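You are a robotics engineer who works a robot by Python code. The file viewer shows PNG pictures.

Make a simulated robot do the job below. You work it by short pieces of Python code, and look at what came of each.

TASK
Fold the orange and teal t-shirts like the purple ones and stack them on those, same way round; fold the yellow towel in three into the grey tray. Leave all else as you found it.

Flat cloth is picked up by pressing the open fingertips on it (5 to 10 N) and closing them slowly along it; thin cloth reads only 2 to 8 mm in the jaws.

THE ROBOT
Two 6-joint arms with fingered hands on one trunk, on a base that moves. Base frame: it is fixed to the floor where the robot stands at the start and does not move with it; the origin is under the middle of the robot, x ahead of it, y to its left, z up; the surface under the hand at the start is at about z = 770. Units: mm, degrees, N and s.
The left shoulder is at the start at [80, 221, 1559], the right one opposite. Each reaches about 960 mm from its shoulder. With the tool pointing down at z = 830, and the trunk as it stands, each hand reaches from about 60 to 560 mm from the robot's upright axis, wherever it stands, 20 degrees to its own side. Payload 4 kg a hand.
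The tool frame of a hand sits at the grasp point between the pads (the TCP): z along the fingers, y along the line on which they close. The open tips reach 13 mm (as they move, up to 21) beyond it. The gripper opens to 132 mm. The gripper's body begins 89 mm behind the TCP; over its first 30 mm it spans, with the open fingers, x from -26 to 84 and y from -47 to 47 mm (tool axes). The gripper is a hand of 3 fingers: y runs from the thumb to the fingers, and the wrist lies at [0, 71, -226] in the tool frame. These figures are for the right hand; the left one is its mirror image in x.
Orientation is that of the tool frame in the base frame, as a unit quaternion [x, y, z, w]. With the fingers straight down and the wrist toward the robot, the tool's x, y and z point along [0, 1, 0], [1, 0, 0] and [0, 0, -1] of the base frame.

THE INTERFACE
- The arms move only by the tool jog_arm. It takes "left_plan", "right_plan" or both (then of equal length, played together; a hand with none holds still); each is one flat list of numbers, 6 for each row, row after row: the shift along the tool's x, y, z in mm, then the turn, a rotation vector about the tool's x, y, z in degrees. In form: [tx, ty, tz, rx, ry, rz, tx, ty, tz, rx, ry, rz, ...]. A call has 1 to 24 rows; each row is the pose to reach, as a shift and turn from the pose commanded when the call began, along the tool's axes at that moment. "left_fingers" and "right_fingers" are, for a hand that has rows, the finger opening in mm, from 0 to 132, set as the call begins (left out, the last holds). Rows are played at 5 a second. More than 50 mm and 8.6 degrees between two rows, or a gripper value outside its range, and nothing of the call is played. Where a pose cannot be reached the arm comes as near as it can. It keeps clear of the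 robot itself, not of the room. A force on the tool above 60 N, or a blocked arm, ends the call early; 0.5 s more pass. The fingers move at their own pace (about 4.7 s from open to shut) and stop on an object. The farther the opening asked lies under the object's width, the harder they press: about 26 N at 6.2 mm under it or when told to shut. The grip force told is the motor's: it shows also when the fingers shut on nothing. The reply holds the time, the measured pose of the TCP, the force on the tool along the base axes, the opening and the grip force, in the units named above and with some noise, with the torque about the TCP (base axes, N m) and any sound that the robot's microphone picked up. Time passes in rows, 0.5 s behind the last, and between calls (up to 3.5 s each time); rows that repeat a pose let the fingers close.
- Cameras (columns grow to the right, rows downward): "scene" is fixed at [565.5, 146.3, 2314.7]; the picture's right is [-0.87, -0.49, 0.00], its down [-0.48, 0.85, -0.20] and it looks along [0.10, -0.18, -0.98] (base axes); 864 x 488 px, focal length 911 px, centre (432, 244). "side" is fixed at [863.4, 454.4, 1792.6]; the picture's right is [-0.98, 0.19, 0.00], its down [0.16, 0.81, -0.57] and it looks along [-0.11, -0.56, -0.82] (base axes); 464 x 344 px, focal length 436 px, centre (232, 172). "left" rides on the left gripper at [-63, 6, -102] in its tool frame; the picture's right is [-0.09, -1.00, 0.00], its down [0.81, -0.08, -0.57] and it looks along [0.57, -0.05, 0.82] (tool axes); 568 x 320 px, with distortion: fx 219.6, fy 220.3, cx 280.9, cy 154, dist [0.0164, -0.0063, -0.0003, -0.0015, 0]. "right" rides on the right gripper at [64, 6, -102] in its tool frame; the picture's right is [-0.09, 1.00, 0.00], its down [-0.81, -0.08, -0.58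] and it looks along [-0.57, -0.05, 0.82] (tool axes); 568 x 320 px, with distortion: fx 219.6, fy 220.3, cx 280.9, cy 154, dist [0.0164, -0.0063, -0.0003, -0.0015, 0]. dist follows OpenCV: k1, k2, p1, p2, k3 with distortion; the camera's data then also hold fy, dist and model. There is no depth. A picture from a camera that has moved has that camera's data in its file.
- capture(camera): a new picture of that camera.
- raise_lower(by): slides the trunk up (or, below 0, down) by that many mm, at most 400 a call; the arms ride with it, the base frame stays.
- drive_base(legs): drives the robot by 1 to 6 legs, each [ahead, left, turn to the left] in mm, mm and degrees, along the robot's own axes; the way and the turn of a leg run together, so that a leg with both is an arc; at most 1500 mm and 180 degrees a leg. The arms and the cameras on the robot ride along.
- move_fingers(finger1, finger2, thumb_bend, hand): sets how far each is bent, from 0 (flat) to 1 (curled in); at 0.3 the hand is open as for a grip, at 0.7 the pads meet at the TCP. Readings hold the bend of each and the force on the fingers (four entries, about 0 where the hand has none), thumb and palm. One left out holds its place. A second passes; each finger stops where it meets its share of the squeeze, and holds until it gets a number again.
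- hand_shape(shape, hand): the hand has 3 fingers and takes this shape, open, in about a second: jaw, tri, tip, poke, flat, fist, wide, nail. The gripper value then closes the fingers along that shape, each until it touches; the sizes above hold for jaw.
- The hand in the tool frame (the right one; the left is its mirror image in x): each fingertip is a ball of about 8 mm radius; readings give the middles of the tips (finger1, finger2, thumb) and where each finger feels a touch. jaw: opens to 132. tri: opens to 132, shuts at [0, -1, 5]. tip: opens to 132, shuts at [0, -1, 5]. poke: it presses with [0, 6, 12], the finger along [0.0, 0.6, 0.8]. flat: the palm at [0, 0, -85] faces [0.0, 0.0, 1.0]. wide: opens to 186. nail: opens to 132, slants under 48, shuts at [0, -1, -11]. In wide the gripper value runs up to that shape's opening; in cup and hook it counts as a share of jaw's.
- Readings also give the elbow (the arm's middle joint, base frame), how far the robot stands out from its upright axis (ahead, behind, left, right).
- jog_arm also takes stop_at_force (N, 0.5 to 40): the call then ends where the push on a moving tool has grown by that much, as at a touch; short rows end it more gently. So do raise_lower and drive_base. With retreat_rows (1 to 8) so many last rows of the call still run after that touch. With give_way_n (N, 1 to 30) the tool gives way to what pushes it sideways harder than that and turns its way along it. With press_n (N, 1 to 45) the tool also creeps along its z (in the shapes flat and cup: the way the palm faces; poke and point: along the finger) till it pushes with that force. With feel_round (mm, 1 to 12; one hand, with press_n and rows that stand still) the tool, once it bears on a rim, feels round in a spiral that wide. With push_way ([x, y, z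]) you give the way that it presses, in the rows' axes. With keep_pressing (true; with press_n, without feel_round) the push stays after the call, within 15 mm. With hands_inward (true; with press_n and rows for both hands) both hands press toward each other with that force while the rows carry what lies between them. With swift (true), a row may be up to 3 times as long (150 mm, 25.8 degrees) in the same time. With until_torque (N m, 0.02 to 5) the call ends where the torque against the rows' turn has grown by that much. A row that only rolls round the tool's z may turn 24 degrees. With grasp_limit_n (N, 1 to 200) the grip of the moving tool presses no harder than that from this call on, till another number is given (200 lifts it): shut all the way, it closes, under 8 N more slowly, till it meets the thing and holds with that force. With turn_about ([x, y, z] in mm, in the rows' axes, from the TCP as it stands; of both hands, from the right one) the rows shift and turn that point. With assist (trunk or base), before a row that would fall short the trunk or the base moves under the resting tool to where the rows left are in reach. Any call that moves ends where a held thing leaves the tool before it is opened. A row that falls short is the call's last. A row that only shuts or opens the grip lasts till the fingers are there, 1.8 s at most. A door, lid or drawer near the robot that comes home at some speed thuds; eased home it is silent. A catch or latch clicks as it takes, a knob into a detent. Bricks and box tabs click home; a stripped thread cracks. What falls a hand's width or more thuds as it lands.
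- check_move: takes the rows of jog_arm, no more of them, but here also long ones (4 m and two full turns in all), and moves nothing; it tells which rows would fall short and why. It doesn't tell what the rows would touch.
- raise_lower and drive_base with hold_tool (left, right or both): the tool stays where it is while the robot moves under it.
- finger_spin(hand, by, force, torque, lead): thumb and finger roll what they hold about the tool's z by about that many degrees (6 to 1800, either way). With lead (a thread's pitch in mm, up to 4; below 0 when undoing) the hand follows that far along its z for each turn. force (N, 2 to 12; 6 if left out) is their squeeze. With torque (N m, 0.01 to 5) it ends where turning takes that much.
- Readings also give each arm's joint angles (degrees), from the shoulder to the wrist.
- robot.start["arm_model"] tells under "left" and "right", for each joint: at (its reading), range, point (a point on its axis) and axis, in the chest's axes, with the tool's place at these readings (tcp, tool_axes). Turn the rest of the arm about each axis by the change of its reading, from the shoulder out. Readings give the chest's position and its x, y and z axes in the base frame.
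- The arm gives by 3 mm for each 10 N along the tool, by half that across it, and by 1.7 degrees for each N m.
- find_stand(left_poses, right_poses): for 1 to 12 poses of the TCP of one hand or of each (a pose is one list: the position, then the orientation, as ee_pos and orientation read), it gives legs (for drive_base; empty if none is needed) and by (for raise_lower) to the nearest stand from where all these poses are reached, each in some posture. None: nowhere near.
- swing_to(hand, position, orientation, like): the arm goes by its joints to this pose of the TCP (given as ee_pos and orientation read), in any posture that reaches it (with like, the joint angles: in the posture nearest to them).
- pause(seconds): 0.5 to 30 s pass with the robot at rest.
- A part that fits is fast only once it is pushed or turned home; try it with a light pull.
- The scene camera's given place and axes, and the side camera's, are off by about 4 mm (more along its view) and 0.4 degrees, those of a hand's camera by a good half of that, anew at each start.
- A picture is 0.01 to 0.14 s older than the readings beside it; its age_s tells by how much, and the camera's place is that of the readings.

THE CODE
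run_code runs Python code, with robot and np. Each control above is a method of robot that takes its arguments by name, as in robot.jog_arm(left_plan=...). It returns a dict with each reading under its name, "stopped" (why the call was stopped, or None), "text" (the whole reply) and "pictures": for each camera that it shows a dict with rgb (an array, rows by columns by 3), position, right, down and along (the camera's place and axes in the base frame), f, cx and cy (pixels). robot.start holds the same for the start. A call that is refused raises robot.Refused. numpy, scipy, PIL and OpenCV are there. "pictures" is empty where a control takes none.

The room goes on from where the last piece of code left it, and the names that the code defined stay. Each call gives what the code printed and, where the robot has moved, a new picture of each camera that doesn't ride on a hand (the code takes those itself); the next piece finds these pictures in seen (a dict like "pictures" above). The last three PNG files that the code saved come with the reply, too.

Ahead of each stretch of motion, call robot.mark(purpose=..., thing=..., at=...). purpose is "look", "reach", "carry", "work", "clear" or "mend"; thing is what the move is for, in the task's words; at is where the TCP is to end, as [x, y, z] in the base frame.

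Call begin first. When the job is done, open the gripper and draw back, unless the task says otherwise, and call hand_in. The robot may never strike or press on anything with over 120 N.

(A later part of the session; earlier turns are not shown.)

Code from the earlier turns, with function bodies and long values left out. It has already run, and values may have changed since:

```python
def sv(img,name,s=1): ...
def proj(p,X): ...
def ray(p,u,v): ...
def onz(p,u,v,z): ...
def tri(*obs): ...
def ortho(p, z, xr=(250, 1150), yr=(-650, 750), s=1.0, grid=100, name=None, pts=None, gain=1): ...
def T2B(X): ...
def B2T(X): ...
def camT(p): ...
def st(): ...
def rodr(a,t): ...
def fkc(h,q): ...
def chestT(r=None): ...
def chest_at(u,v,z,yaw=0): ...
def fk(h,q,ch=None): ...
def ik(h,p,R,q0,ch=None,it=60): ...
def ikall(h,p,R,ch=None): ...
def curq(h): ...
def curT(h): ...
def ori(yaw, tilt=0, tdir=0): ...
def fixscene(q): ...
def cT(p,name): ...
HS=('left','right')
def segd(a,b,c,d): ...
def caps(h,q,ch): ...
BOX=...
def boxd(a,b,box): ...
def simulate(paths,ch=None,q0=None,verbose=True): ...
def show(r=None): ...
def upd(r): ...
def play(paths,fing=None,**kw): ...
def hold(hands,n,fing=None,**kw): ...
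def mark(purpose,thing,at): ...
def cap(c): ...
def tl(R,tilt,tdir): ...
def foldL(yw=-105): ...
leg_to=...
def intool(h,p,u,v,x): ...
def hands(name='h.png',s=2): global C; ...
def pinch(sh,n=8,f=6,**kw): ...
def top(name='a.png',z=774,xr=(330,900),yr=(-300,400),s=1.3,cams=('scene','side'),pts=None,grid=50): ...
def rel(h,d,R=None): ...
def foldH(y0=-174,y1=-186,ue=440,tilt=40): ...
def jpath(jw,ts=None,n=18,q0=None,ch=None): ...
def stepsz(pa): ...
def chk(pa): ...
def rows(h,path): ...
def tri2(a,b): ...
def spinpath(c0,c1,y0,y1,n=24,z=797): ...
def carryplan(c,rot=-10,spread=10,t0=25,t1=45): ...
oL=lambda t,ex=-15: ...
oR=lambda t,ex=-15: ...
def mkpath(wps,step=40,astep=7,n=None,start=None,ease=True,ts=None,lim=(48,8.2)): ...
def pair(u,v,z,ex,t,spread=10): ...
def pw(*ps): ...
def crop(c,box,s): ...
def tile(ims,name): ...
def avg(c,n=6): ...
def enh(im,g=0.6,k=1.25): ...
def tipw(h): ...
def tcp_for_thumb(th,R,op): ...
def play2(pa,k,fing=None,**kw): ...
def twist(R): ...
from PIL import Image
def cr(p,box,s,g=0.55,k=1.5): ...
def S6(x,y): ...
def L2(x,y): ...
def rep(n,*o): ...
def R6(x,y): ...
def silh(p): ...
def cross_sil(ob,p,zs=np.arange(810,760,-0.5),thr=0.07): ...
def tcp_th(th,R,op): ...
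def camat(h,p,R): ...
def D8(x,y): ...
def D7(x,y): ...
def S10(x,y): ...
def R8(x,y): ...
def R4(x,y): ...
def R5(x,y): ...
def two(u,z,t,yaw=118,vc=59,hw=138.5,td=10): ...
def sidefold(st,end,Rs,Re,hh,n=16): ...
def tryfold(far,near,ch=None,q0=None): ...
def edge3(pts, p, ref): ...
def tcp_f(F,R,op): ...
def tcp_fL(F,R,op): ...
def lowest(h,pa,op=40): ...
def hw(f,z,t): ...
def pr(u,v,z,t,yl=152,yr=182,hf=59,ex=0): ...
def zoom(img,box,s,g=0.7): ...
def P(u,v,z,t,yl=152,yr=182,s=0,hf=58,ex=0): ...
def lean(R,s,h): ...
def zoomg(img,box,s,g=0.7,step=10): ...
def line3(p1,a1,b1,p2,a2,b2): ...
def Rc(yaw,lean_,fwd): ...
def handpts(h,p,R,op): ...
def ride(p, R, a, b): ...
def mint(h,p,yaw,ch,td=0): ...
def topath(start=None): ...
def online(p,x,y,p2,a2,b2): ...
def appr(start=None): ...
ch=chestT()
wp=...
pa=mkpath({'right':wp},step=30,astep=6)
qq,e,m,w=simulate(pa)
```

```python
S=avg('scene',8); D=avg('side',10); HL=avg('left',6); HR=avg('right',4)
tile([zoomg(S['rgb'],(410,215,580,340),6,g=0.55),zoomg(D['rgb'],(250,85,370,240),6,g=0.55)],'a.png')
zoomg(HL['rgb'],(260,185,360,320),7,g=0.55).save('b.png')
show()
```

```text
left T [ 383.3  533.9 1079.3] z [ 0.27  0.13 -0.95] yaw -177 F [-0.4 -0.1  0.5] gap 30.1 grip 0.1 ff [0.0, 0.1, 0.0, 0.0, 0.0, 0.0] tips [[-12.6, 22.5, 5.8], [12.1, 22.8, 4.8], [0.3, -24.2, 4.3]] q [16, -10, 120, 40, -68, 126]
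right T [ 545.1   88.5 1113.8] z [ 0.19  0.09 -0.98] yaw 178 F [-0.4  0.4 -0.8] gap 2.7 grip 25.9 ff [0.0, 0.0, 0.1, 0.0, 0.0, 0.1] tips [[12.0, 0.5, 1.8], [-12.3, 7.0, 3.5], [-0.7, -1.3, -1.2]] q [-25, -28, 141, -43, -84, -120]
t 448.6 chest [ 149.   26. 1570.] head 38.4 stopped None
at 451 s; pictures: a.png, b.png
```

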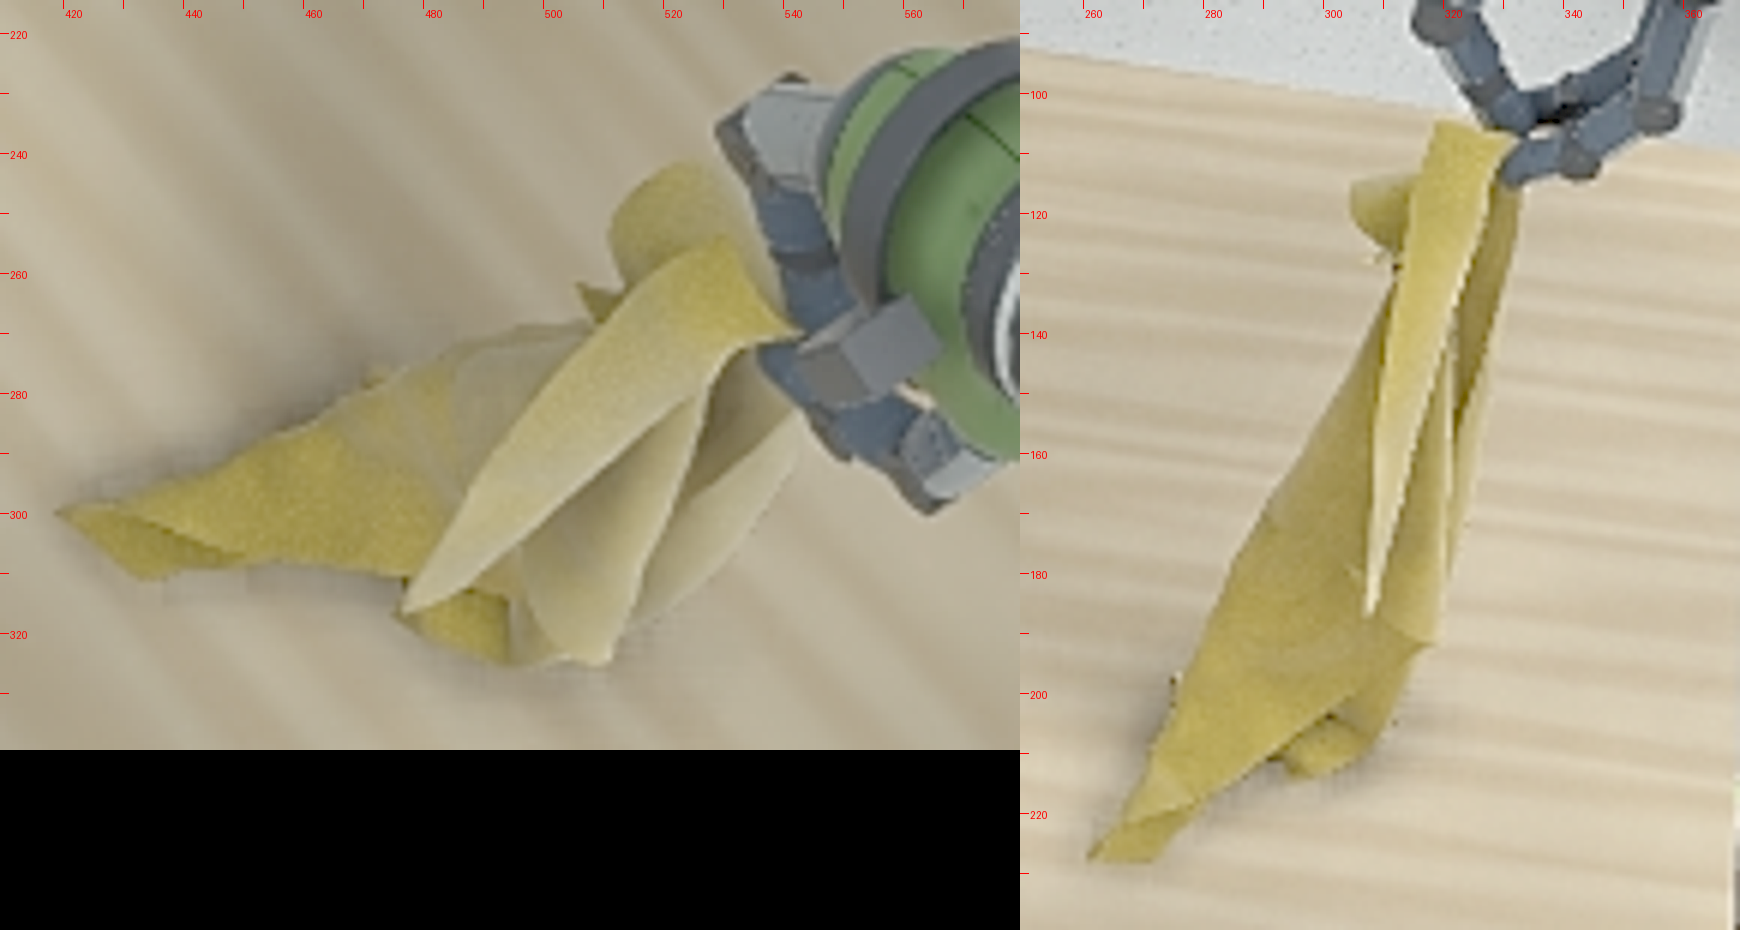

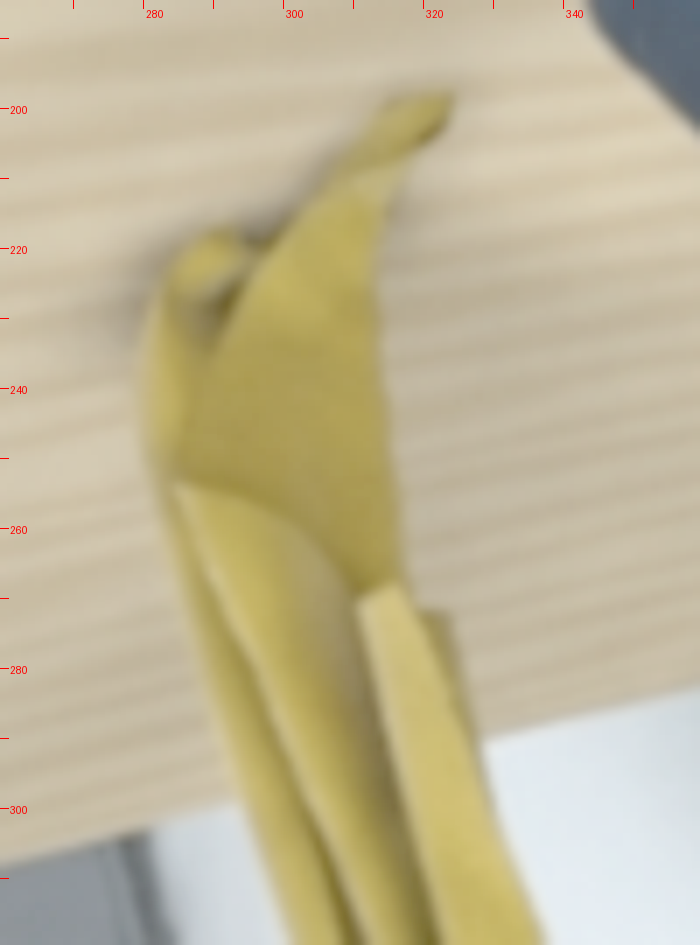

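```python
print('D',tri((S,476.5,316.2),(D,307.5,187)))
print('C',tri((S,505.5,261.5),(D,308,128)))
print('tail',tri((S,418,300),(D,260.5,227.5),(HL,324,198)))
print('G',tri((S,470,278),(D,275,197)))
print('fold',tri((S,510.5,325),(D,319,191.5),(HL,284.5,253.5)))
print('top',tri((S,530,253.5),(D,319,104.5)))
XD=tri((S,476.5,316.2),(D,307.5,187))[0]; print('D in left',proj(HL,XD))
for x,y in [(310.5,270),(315.5,267.5),(323,272)]: print((x,y),tri((S,476.5,316.2),(HL,x,y)),tri((D,307.5,187),(HL,x,y)))
```

```text
D (array([560. , 182.7, 943. ]), [0.4, 0.4])
C (array([ 585.3,  120.5, 1075.3]), [1.2, 1.2])
tail (array([653.7, 221.7, 775.5]), [2.1, 1.0, 2.0])
G (array([630.1, 131.9, 792.9]), [1.1, 1.1])
fold (array([522.8, 137.1, 862.5]), [1.3, 1.8, 0.6])
top (array([ 570.6,   97. , 1125.9]), [0.5, 0.5])
D in left [317.38551143 269.22134377]
(310.5, 270) (array([554.6, 178.8, 937.6]), [6.9, 6.9]) (array([555.5, 170.3, 930.6]), [4.6, 4.6])
(315.5, 267.5) (array([559.8, 181.3, 937.5]), [1.2, 1.2]) (array([559.4, 178.9, 936.7]), [0.4, 0.4])
(323, 272) (array([562.9, 185.8, 953.8]), [3.8, 3.8]) (array([561.3, 194.4, 958.6]), [1.1, 1.1])
at 451 s; pictures: none, as the robot has not moved
```

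```python
XD=np.array([560,181.5,940.])
print('long edge pt',online(HL,310.5,270,S,(476.5,316.2),(520,284.5)),online(HL,305,263,S,(476.5,316.2),(520,284.5)))
eS=np.array([0.04,-0.42,0.905]); eL=np.array([-0.05,-0.905,-0.42])
def Rzy(z,y):
    z=np.array(z,float);z/=np.linalg.norm(z);y=np.array(y,float);y-=z*(y@z);y/=np.linalg.norm(y);return np.c_[np.cross(y,z),y,z]
RD=Rzy([0.06,-0.87,-0.5],[-1,0,0])
pD=XD+17*eS+19*eL-RD[:,2]*4.5
print(pD,ikall('left',pD,RD))
pre=pD-RD[:,2]*55
p0,R0=curT('left')
pa=mkpath({'left':[((470,370,1035),Rzy([0.15,-0.45,-0.88],[-1,0,-0.1])),(pre,RD)]},step=42,astep=7.5)
qq,e,m,w=simulate(pa)
if e['left']<1 and chk(pa):
    mark('reach','yellow towel',pD)
    r=play(pa,fing={'left':44}); show()
    hands()
```

```text
long edge pt [561.1 150.5 922.4] [562.7 135.7 894.6]
[559.46140643 161.05960671 949.64327972] [array([ -23.64640901,   10.92384083,   59.5239177 , -102.44619695,
         53.40568173,  -30.5087135 ]), array([-23.65270466,  10.91915304,  59.54339712,  77.57946501,
       -53.36579013, 149.47898131])]
 rows 11 ikerr {'left': 0.0} margin {'left': (15, 5, 7)} jump {'left': 9} clear {} qend {'left': [-17, 11, 65, 74, -60, 153]}
every row is in reach
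left T [556.4 208.1 977.2] z [ 0.06 -0.87 -0.5 ] yaw -177 F [-2.7 -0.8 -0.1] gap 43.9 grip 0.0 ff [0.0, 0.0, 0.0, 0.0, 0.1, 0.1] tips [[-12.0, 30.2, 5.1], [11.8, 29.7, 5.1], [0.2, -31.6, 3.9]] q [-18, 10, 66, 73, -60, 154]
right T [ 545.2   88.6 1114. ] z [ 0.19  0.09 -0.98] yaw 178 F [-0.2  0.5 -1. ] gap 2.7 grip 25.9 ff [0.0, 0.0, 0.0, 0.1, 0.0, 0.0] tips [[12.0, 0.5, 1.8], [-12.3, 7.0, 3.5], [-0.7, -1.3, -1.2]] q [-25, -28, 141, -43, -84, -120]
t 453.8 chest [ 150.   26. 1570.] head 38.4 stopped None
at 454 s; pictures: scene, side, h.png
```

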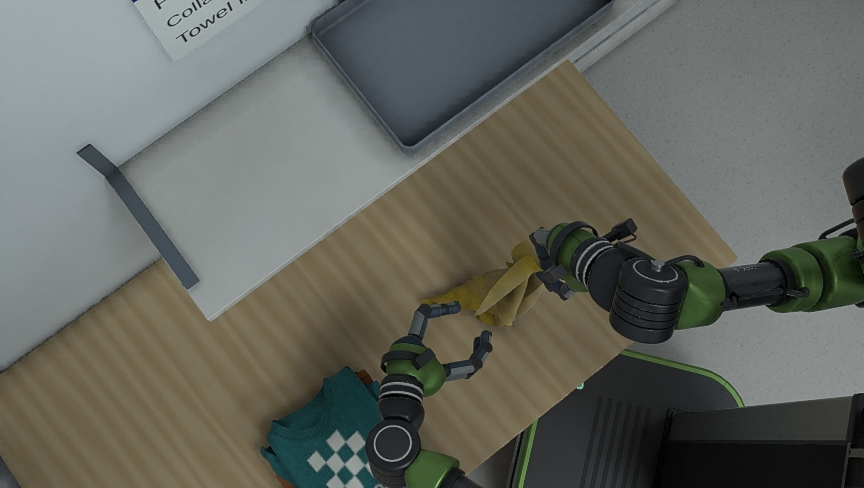

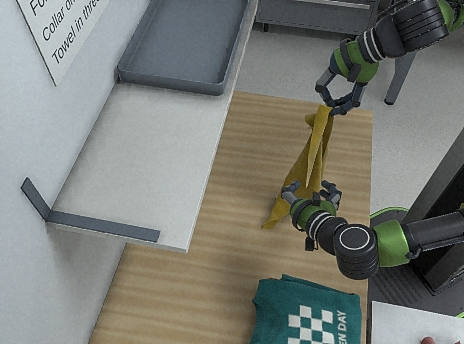

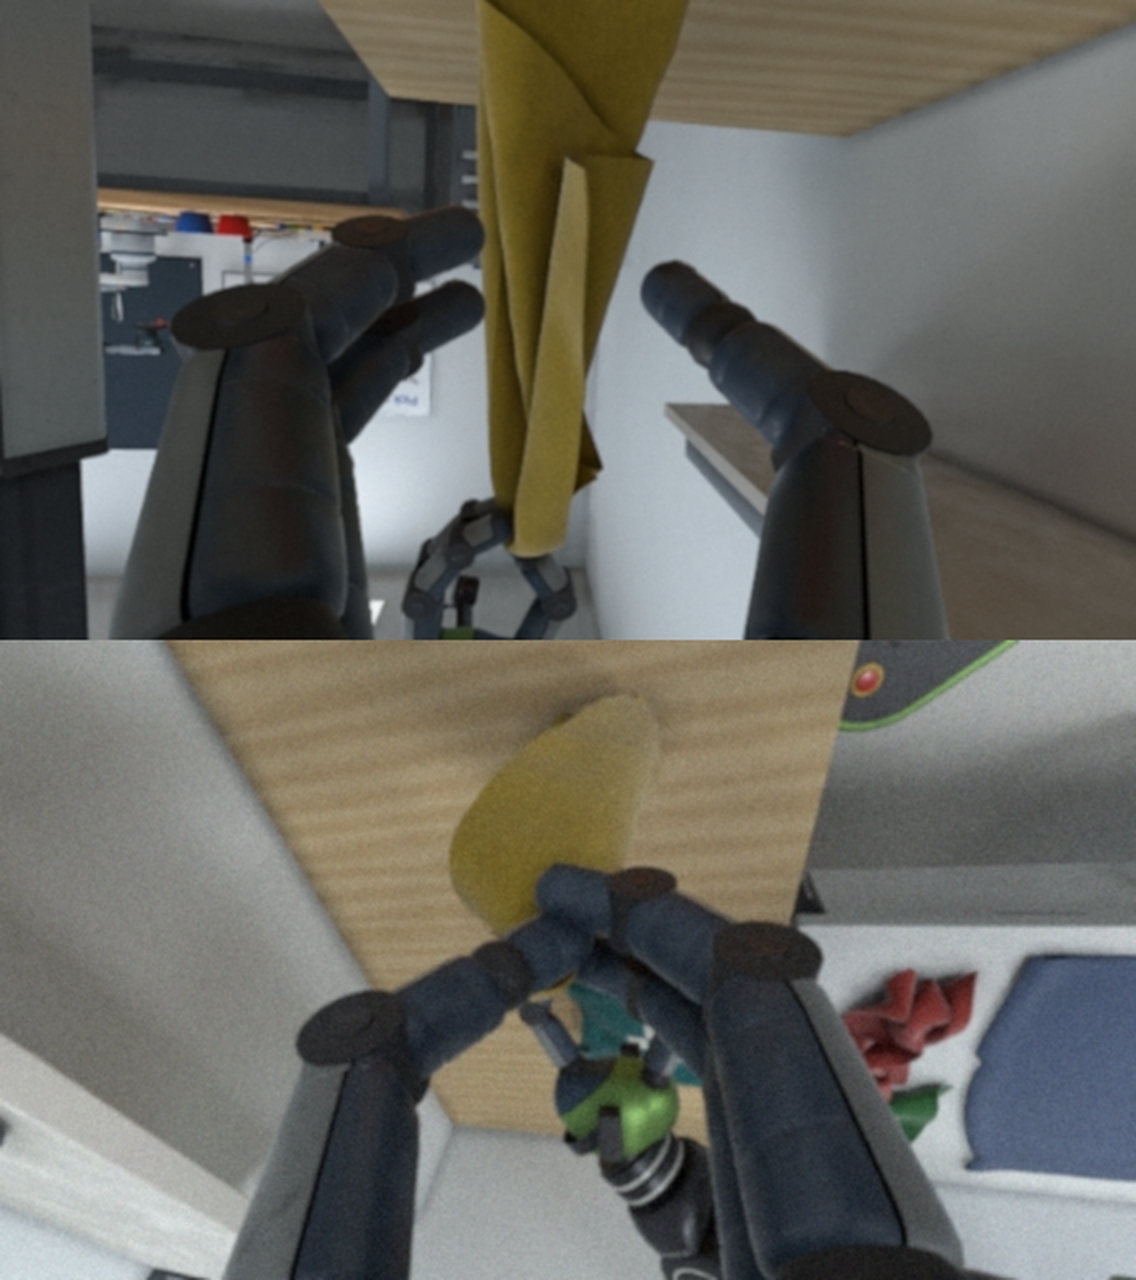

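```python
H6=avg('left',8); S=avg('scene',6); D2=avg('side',6)
zoomg(H6['rgb'],(220,0,370,300),3.6,g=0.5).save('a.png')
for a,b in [((283,78.5),(310.5,270)),((283,78.5),(315.5,267.5)),((293,85),(315.5,267.5)),((326.5,78.5),(323.5,272)),((241,1),(284.5,253.5))]:
    X_,e_=tri((H6,*a),(HL,*b)); print(a,b,X_,e_,'scene',proj(S,X_).round(1),'side',proj(D,X_).round(1))
print('D in H6',proj(H6,[560,182.7,943]))
for a in [(283,78.5),(293,85)]: print(a,tri((H6,*a),(S,476.5,316.2)),tri((H6,*a),(D,307.5,187)))
tile([zoomg(S['rgb'],(440,240,550,340),8,g=0.55),zoomg(D['rgb'],(285,130,335,205),11,g=0.55)],'b.png')
```

```text
(283, 78.5) (310.5, 270) [559.4 157.5 929.2] [3.2, 3.2] scene [489.2 308.1] side [307.9 181.4]
(283, 78.5) (315.5, 267.5) [559.3 179.8 937. ] [0.1, 0.1] scene [478.1 316.3] side [307.4 187.3]
(293, 85) (315.5, 267.5) [564.2 175.3 937. ] [3.8, 3.8] scene [478.5 311.9] side [305.5 185.4]
(326.5, 78.5) (323.5, 272) [602.7 127.1 920.1] [1.8, 1.8] scene [486.9 275.2] side [291.  170.2]
(241, 1) (284.5, 253.5) [524.8 131.4 862.3] [3.5, 3.5] scene [512.5 321.1] side [319. 190.]
D in H6 [283.98741201  86.95421586]
(283, 78.5) (array([560. , 181.8, 937.6]), [0.8, 0.8]) (array([559.3, 178.7, 936.8]), [0.2, 0.2])
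(293, 85) (array([563.2, 182.7, 941.3]), [2.7, 2.7]) (array([562.6, 183.2, 942.2]), [3.2, 3.2])
at 454 s; pictures: a.png, b.png
```

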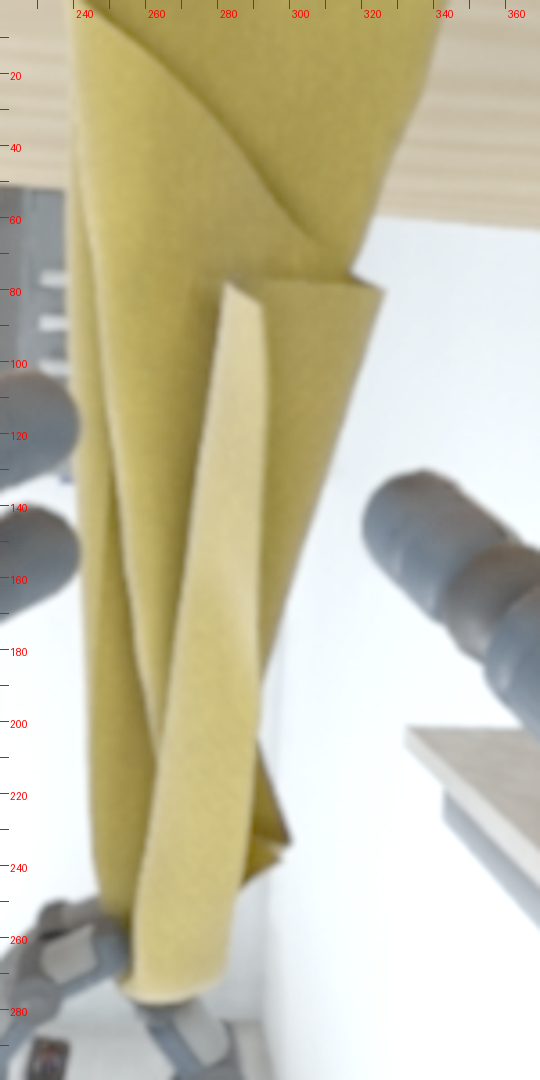

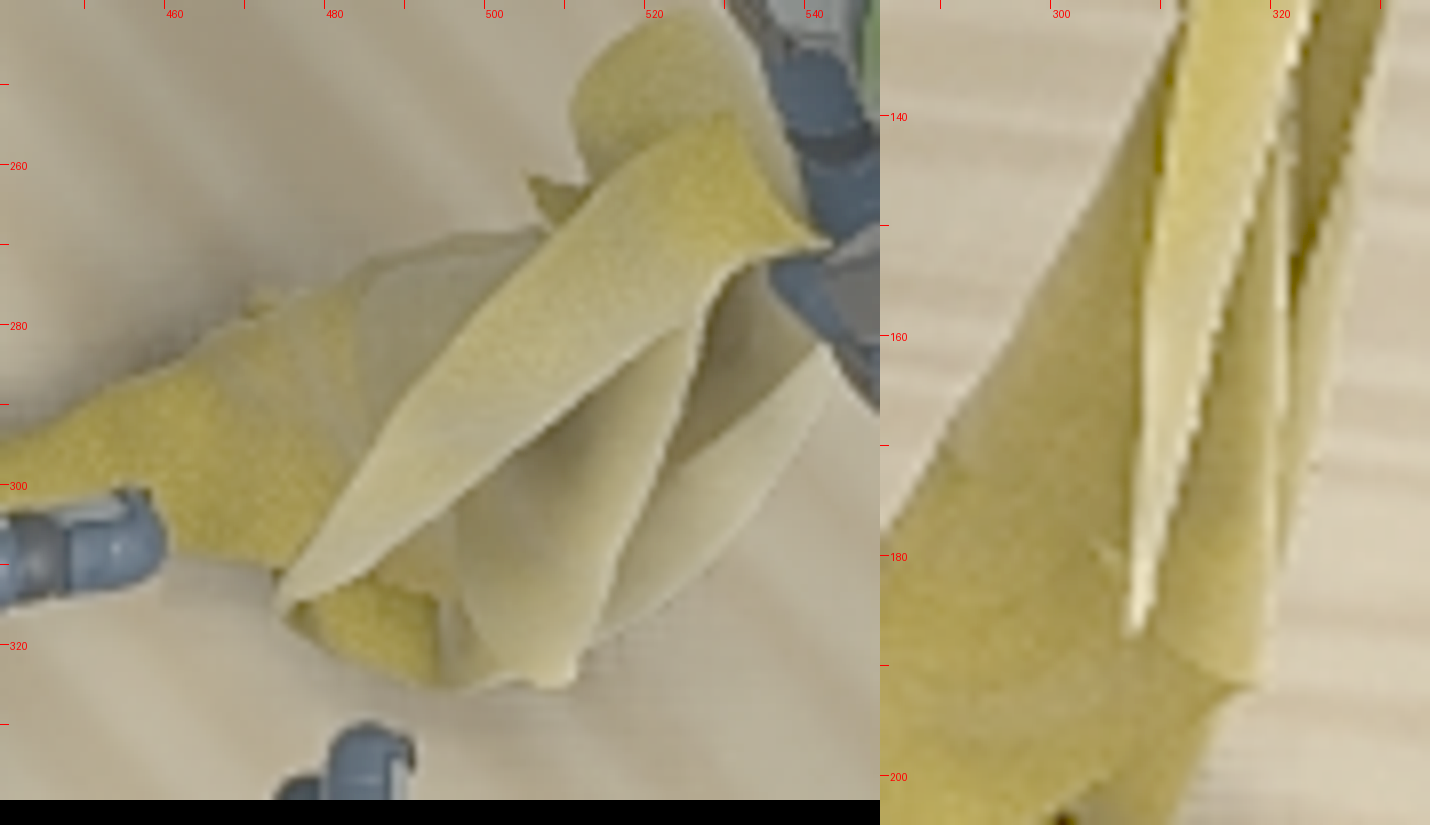

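```python
H6=avg('left',25); S=avg('scene',20)
def zc(img,box,s,lo=None,hi=None,ch=None):
    a=np.array(Image.fromarray(img).crop(box).resize((int((box[2]-box[0])*s),int((box[3]-box[1])*s)),Image.LANCZOS)).astype(float)
    if ch is not None:a=np.repeat(a[...,ch:ch+1],3,2)
    lo=np.percentile(a,1) if lo is None else lo; hi=np.percentile(a,99) if hi is None else hi
    return Image.fromarray((np.clip((a-lo)/(hi-lo),0,1)*255).astype(np.uint8))
tile([zc(H6['rgb'],(260,45,340,135),10,0,170),zc(H6['rgb'],(260,45,340,135),10,50,140,0)],'a.png')
tile([zc(S['rgb'],(465,245,545,330),10,0,170),zc(S['rgb'],(465,245,545,330),10,60,160,0)],'b.png')
```

```text
at 454 s; pictures: a.png, b.png
```

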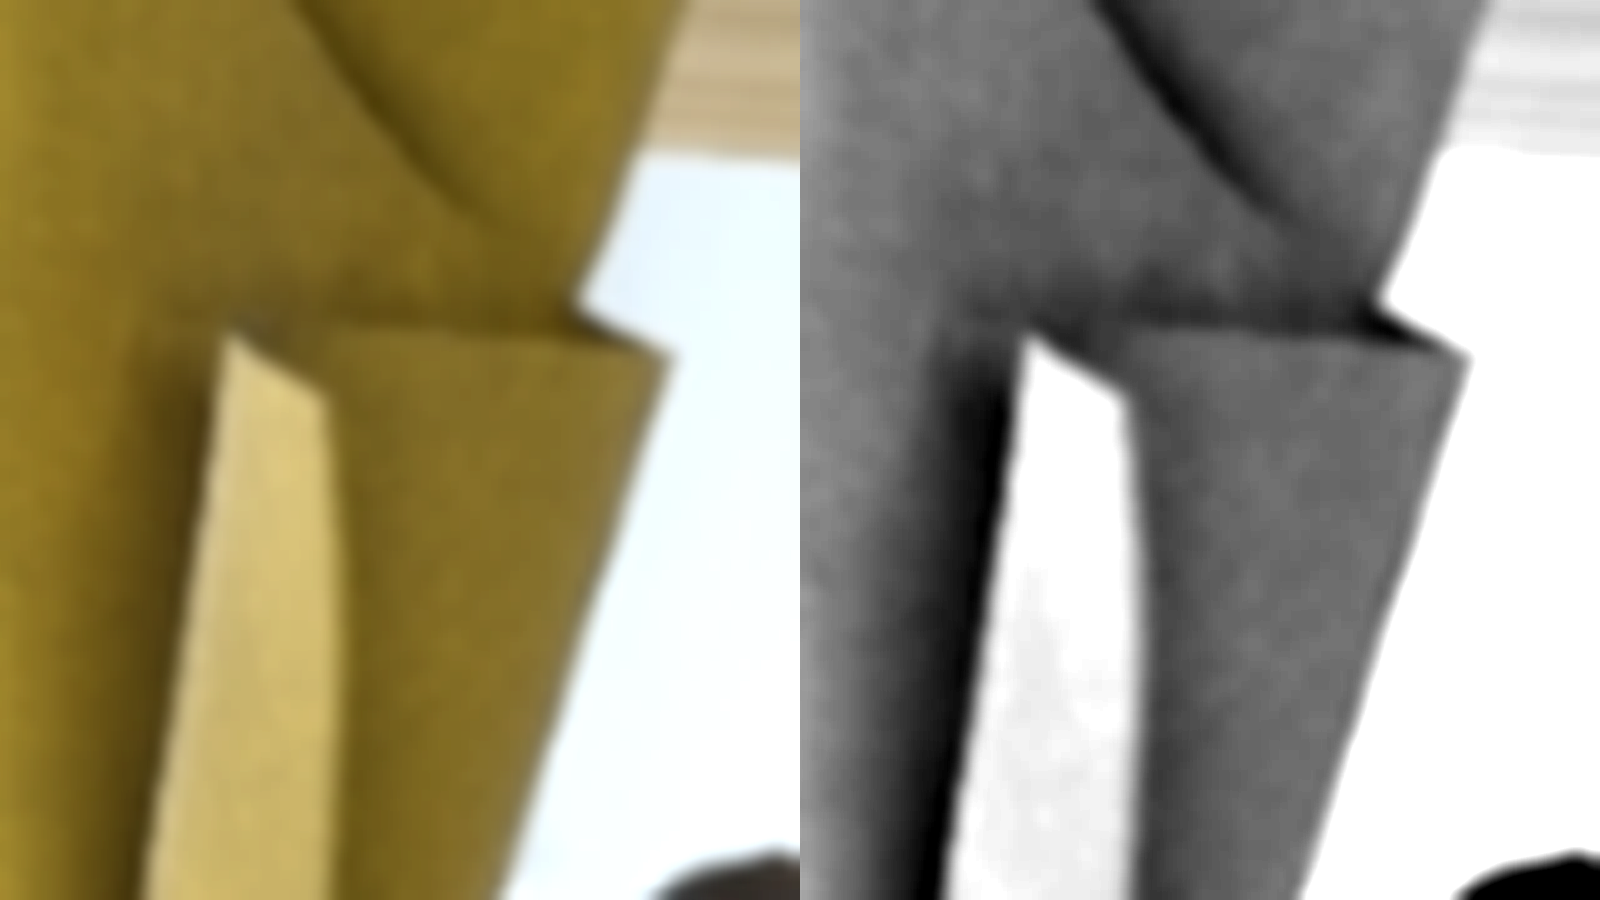

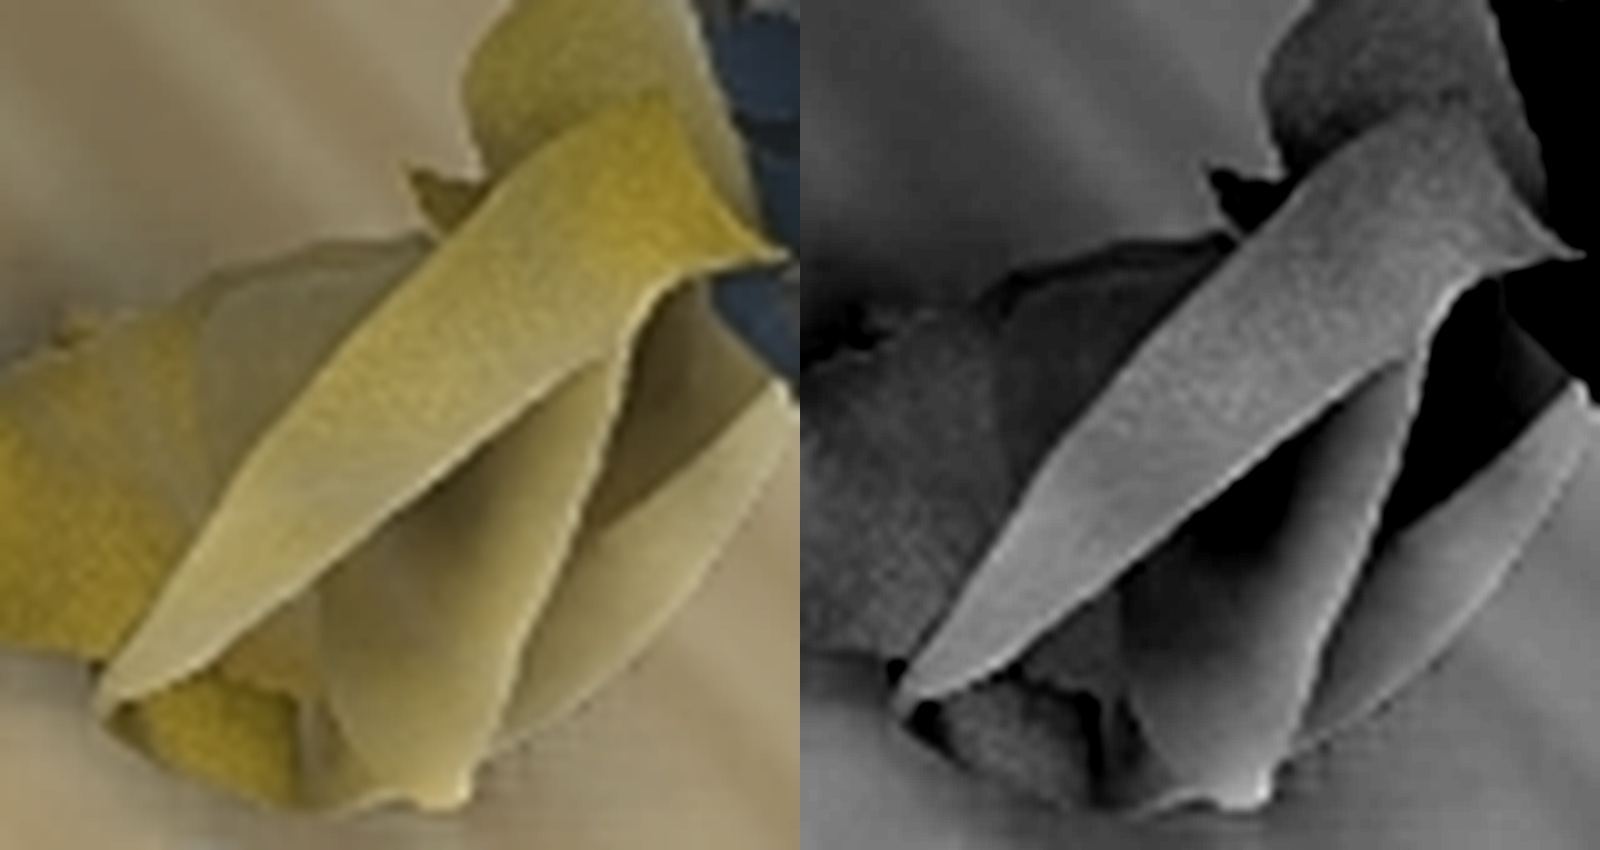

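```python
RD=Rzy([0.18,-0.85,-0.49],[-0.98,-0.19,0])
tc=np.array([560,180.5,937.])+17*np.array([-0.03,-0.41,0.91])+17*np.array([0.36,-0.83,-0.42])
pD=tc-RD[:,2]*4.5
pa=mkpath({'left':[(pD,RD)]},n=5)
qq,e,m,w=simulate(pa)
if e['left']<1 and chk(pa):
    r=play(pa); H7=cap('left')
    r=hold(['left'],6,fing={'left':0}); show()
    hands(); zoomg(H7['rgb'],(200,60,380,240),4,g=0.55).save('a.png')
```

```text
rows 5 ikerr {'left': 0.2} margin {'left': (17, 5, 2)} jump {'left': 4} clear {} qend {'left': [-24, 7, 64, 77, -45, 155]}
every row is in reach
left T [565.  164.  947.4] z [ 0.18 -0.85 -0.49] yaw -168 F [-3.1 -1.4  0.6] gap 0.0 grip 26.1 ff [0.0, 0.1, 0.1, 0.0, 0.0, 0.0] tips [[-11.6, 4.9, 5.0], [11.5, 3.8, 5.4], [0.3, -4.7, 4.3]] q [-25, 6, 66, 77, -45, 155]
right T [ 545.7   88.8 1113.5] z [ 0.19  0.09 -0.98] yaw 178 F [ 0.  1. -2.] gap 2.6 grip 26.6 ff [0.0, 0.1, 0.0, 0.1, 0.0, 0.0] tips [[12.0, 0.5, 1.8], [-12.3, 7.0, 3.5], [-0.7, -1.3, -1.2]] q [-25, -28, 141, -43, -84, -120]
t 459.7 chest [ 150.   26. 1570.] head 38.4 stopped None
at 460 s; pictures: scene, side, h.png, a.png
```

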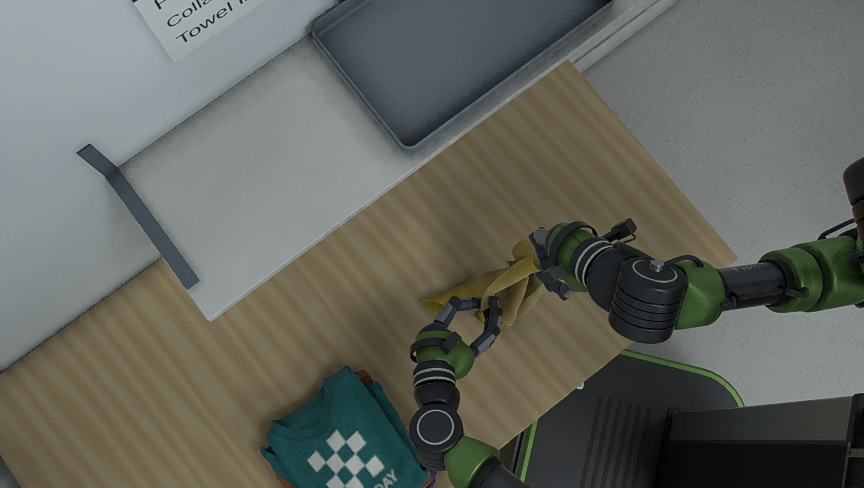

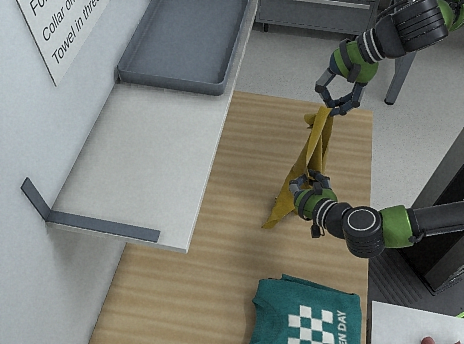

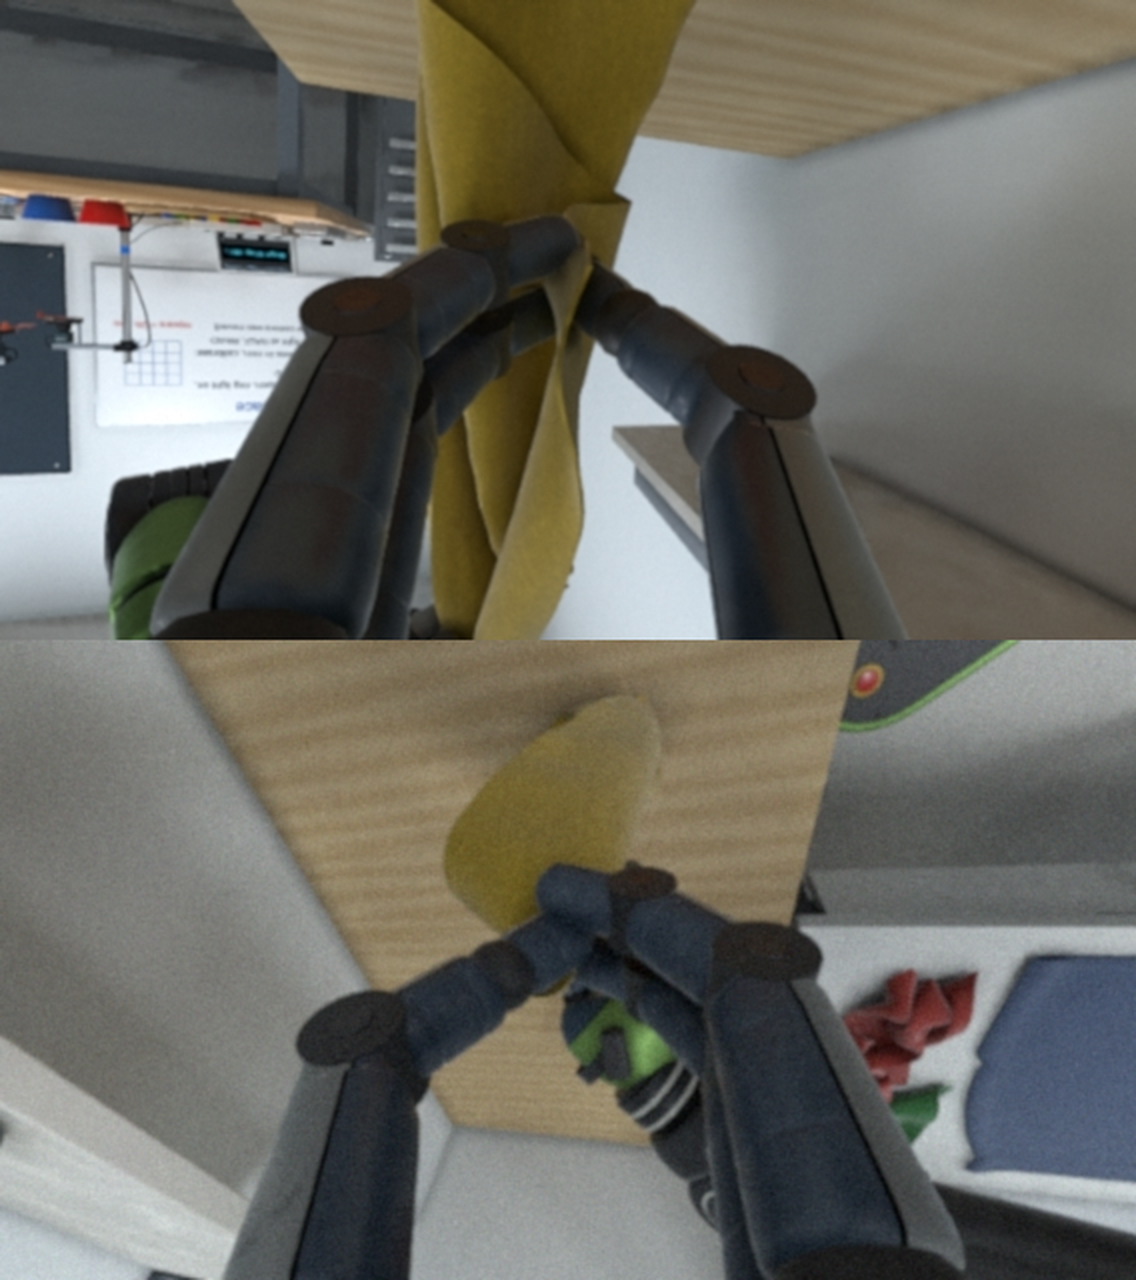

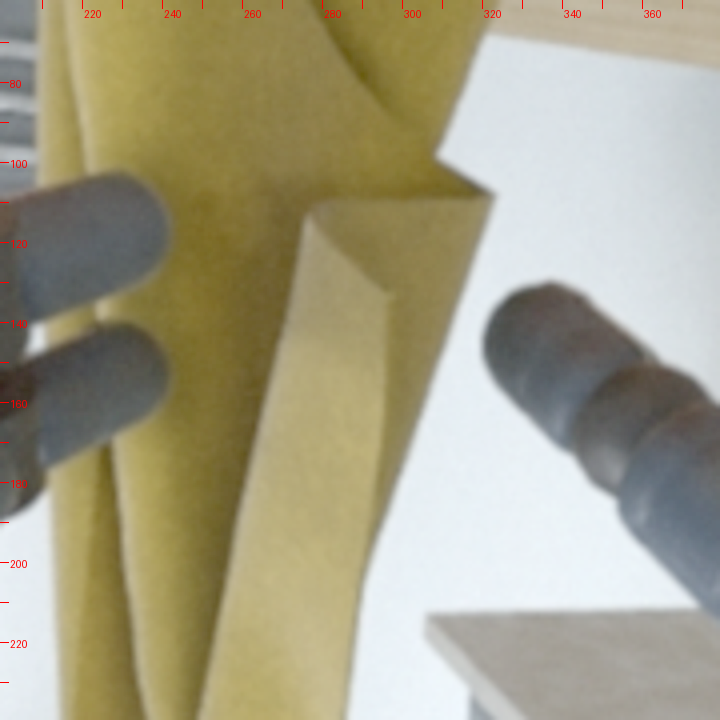

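```python
q={h:curq(h) for h in HS}; ok=True
for s in np.linspace(0.1,1,10):
    ch=chest_at(150-170*s,26-4*s,1570,38.4*(1-s))
    q,e,m,w=simulate({h:[curT(h)] for h in HS},ch=ch,q0=q,verbose=False)
    ok&=max(e.values())<1
print(ok,{h:q[h].round() for h in HS},m,w)
if ok:
    mark('carry','yellow towel',curT('left')[0])
    r=upd(robot.drive_base(legs=[leg_to(-20,22,0)],hold_tool='both')); show()
    hands()
```

```text
True {'left': array([ 14.,  10.,  61.,  78., -45., 154.]), 'right': array([ -36.,   15.,   98.,  -26.,  -70., -141.])} {'left': (18, 5, 0), 'right': (31, 5, 0)} {}
left T [566.2 166.  946.7] z [ 0.18 -0.85 -0.49] yaw -168 F [-3.4  0.3  1. ] gap 0.0 grip 25.8 ff [0.0, 0.0, 0.0, 0.0, 0.1, 0.1] tips [[-11.6, 4.9, 5.0], [11.5, 3.8, 5.4], [0.3, -4.7, 4.3]] q [14, 8, 63, 78, -45, 154]
right T [ 547.4   89.8 1113. ] z [ 0.19  0.09 -0.98] yaw 177 F [ 0.2  0.8 -1.7] gap 2.6 grip 25.8 ff [0.1, 0.0, 0.0, 0.0, 0.0, 0.1] tips [[12.0, 0.5, 1.8], [-12.3, 7.0, 3.5], [-0.7, -1.3, -1.2]] q [-36, 14, 100, -27, -70, -141]
t 466.3 chest [ -15.   26. 1570.] head 0.10000000000000142 stopped None
at 467 s; pictures: scene, side, h.png
```

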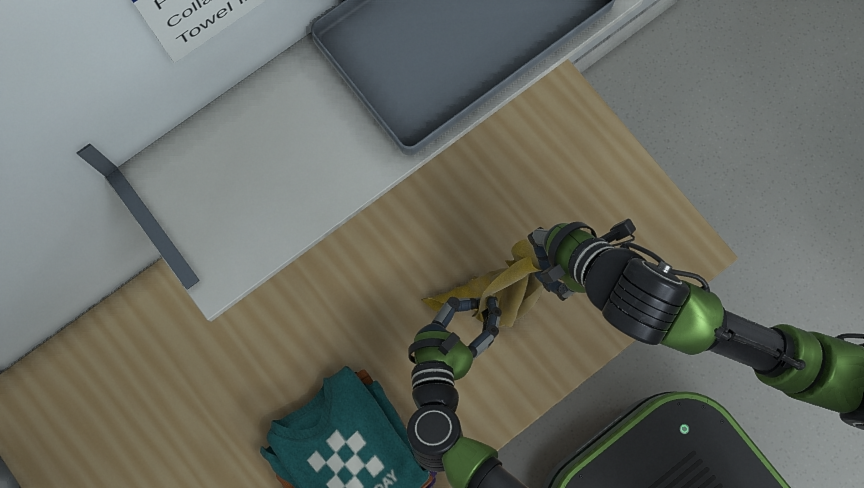

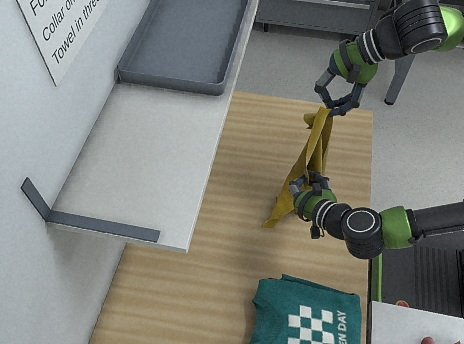

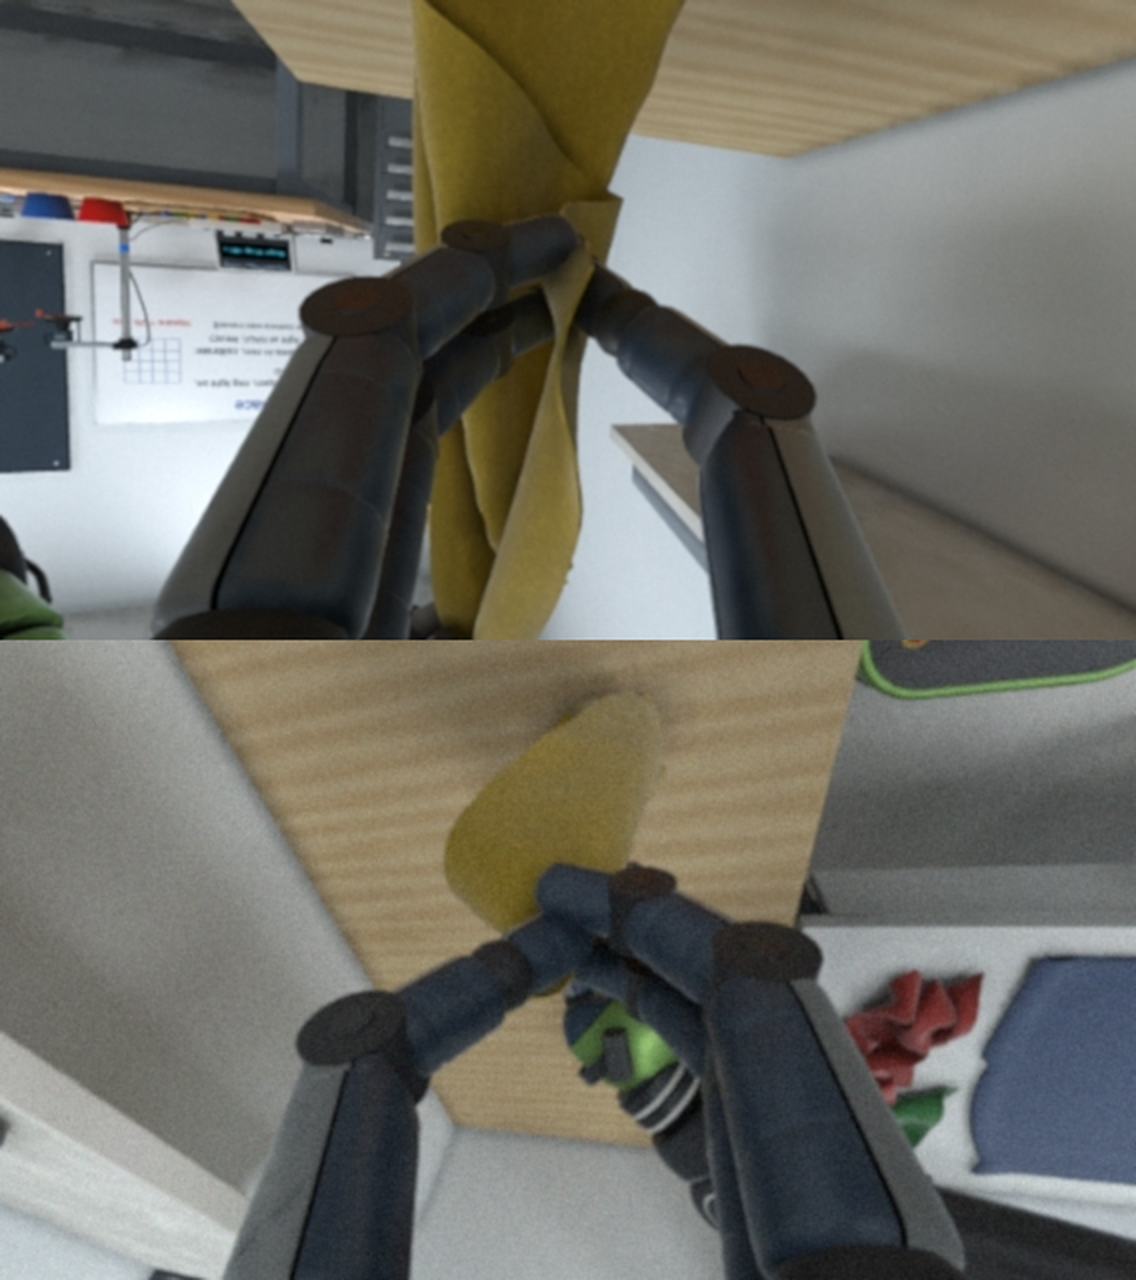

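```python
RC0=Rzy([0.12,0.72,-0.68],[-1,0.05,-0.1])
pa=mkpath({'left':[((560,195,1030),Rzy([0.2,-0.55,-0.8],[-1,0.05,-0.2])),((552,180,1135),ori(162,20,-25)),((545,150,1212),ori(158,24,0))],
           'right':[((548,35,1085),Rzy([0.18,0.3,-0.93],[-1,0,-0.2])),((548,35,1050),Rzy([0.15,0.55,-0.82],[-1,0.02,-0.15])),((548,80,1030),RC0)]},step=30,astep=6.5)
print([round(np.linalg.norm(a[0]-b[0])) for a,b in zip(pa['left'],pa['right'])])
qq,e,m,w=simulate(pa)
RC1=Rzy([0.08,0.84,-0.53],[-1,0.05,-0.05])
pb=mkpath({'right':[((548,76,1029),RC0),((547,40,1020),RC0),((545,-15,985),RC1)]},n=7,ts=[2.2,2,2.8],start={h:pa[h][-1] for h in HS})
simulate(pb,q0=qq)
if max(e.values())<1 and chk(pa):
    mark('work','yellow towel',(545,150,1212))
    r=play(pa); show()
    if not r['stopped'] and chk(pb):
        mark('clear','yellow towel',(545,-15,985))
        r=play(pb,fing={'right':44}); show()
    hands()
```

```text
[181, 179, 178, 177, 174, 167, 160, 156, 157, 163, 173, 178, 187, 195]
 rows 14 ikerr {'left': 0.0, 'right': 0.3} margin {'left': (5, 5, 12), 'right': (12, 5, 11)} jump {'left': 7, 'right': 6} clear {} qend {'left': [-12, 3, 128, 4, -68, 167], 'right': [-17, 4, 88, 30, -34, -160]}
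 rows 7 ikerr {'right': 89.9} margin {'right': (0, 5, 4)} jump {'right': 14} clear {} qend {'right': [2, 5, 75, 69, -42, -172]}
every row is in reach
left T [ 544.5  149.7 1210.2] z [ 0.4  -0.   -0.91] yaw 156 F [-0.  -1.7 -5.7] gap 0.0 grip 26.1 ff [0.0, 0.1, 0.0, 0.1, 0.0, 0.0] tips [[-12.5, 3.9, 4.9], [12.2, 4.8, 6.9], [0.1, -3.1, 4.4]] q [-12, 2, 128, 4, -68, 167]
right T [ 548.1   80.2 1033.8] z [ 0.13  0.73 -0.68] yaw 176 F [-0.7  0.8  5.1] gap 2.6 grip 25.7 ff [0.0, 0.0, 0.1, 0.0, 0.0, 0.0] tips [[12.0, 0.5, 1.8], [-11.4, 4.2, 3.6], [-0.4, -1.4, -0.4]] q [-17, 3, 90, 30, -34, -160]
t 473.9 chest [ -16.   25. 1570.] head 0.10000000000000142 stopped None
right hand would fall short: row 5, 6, 7 (row 5: joint 6 at its end (1 is at the shoulder); short by 15.0 mm and 3.0 degrees; another posture of the arm reaches the last pose; with assist the robot looks for a place from which the rows are in reach)
at 474 s; pictures: scene, side, h.png
```

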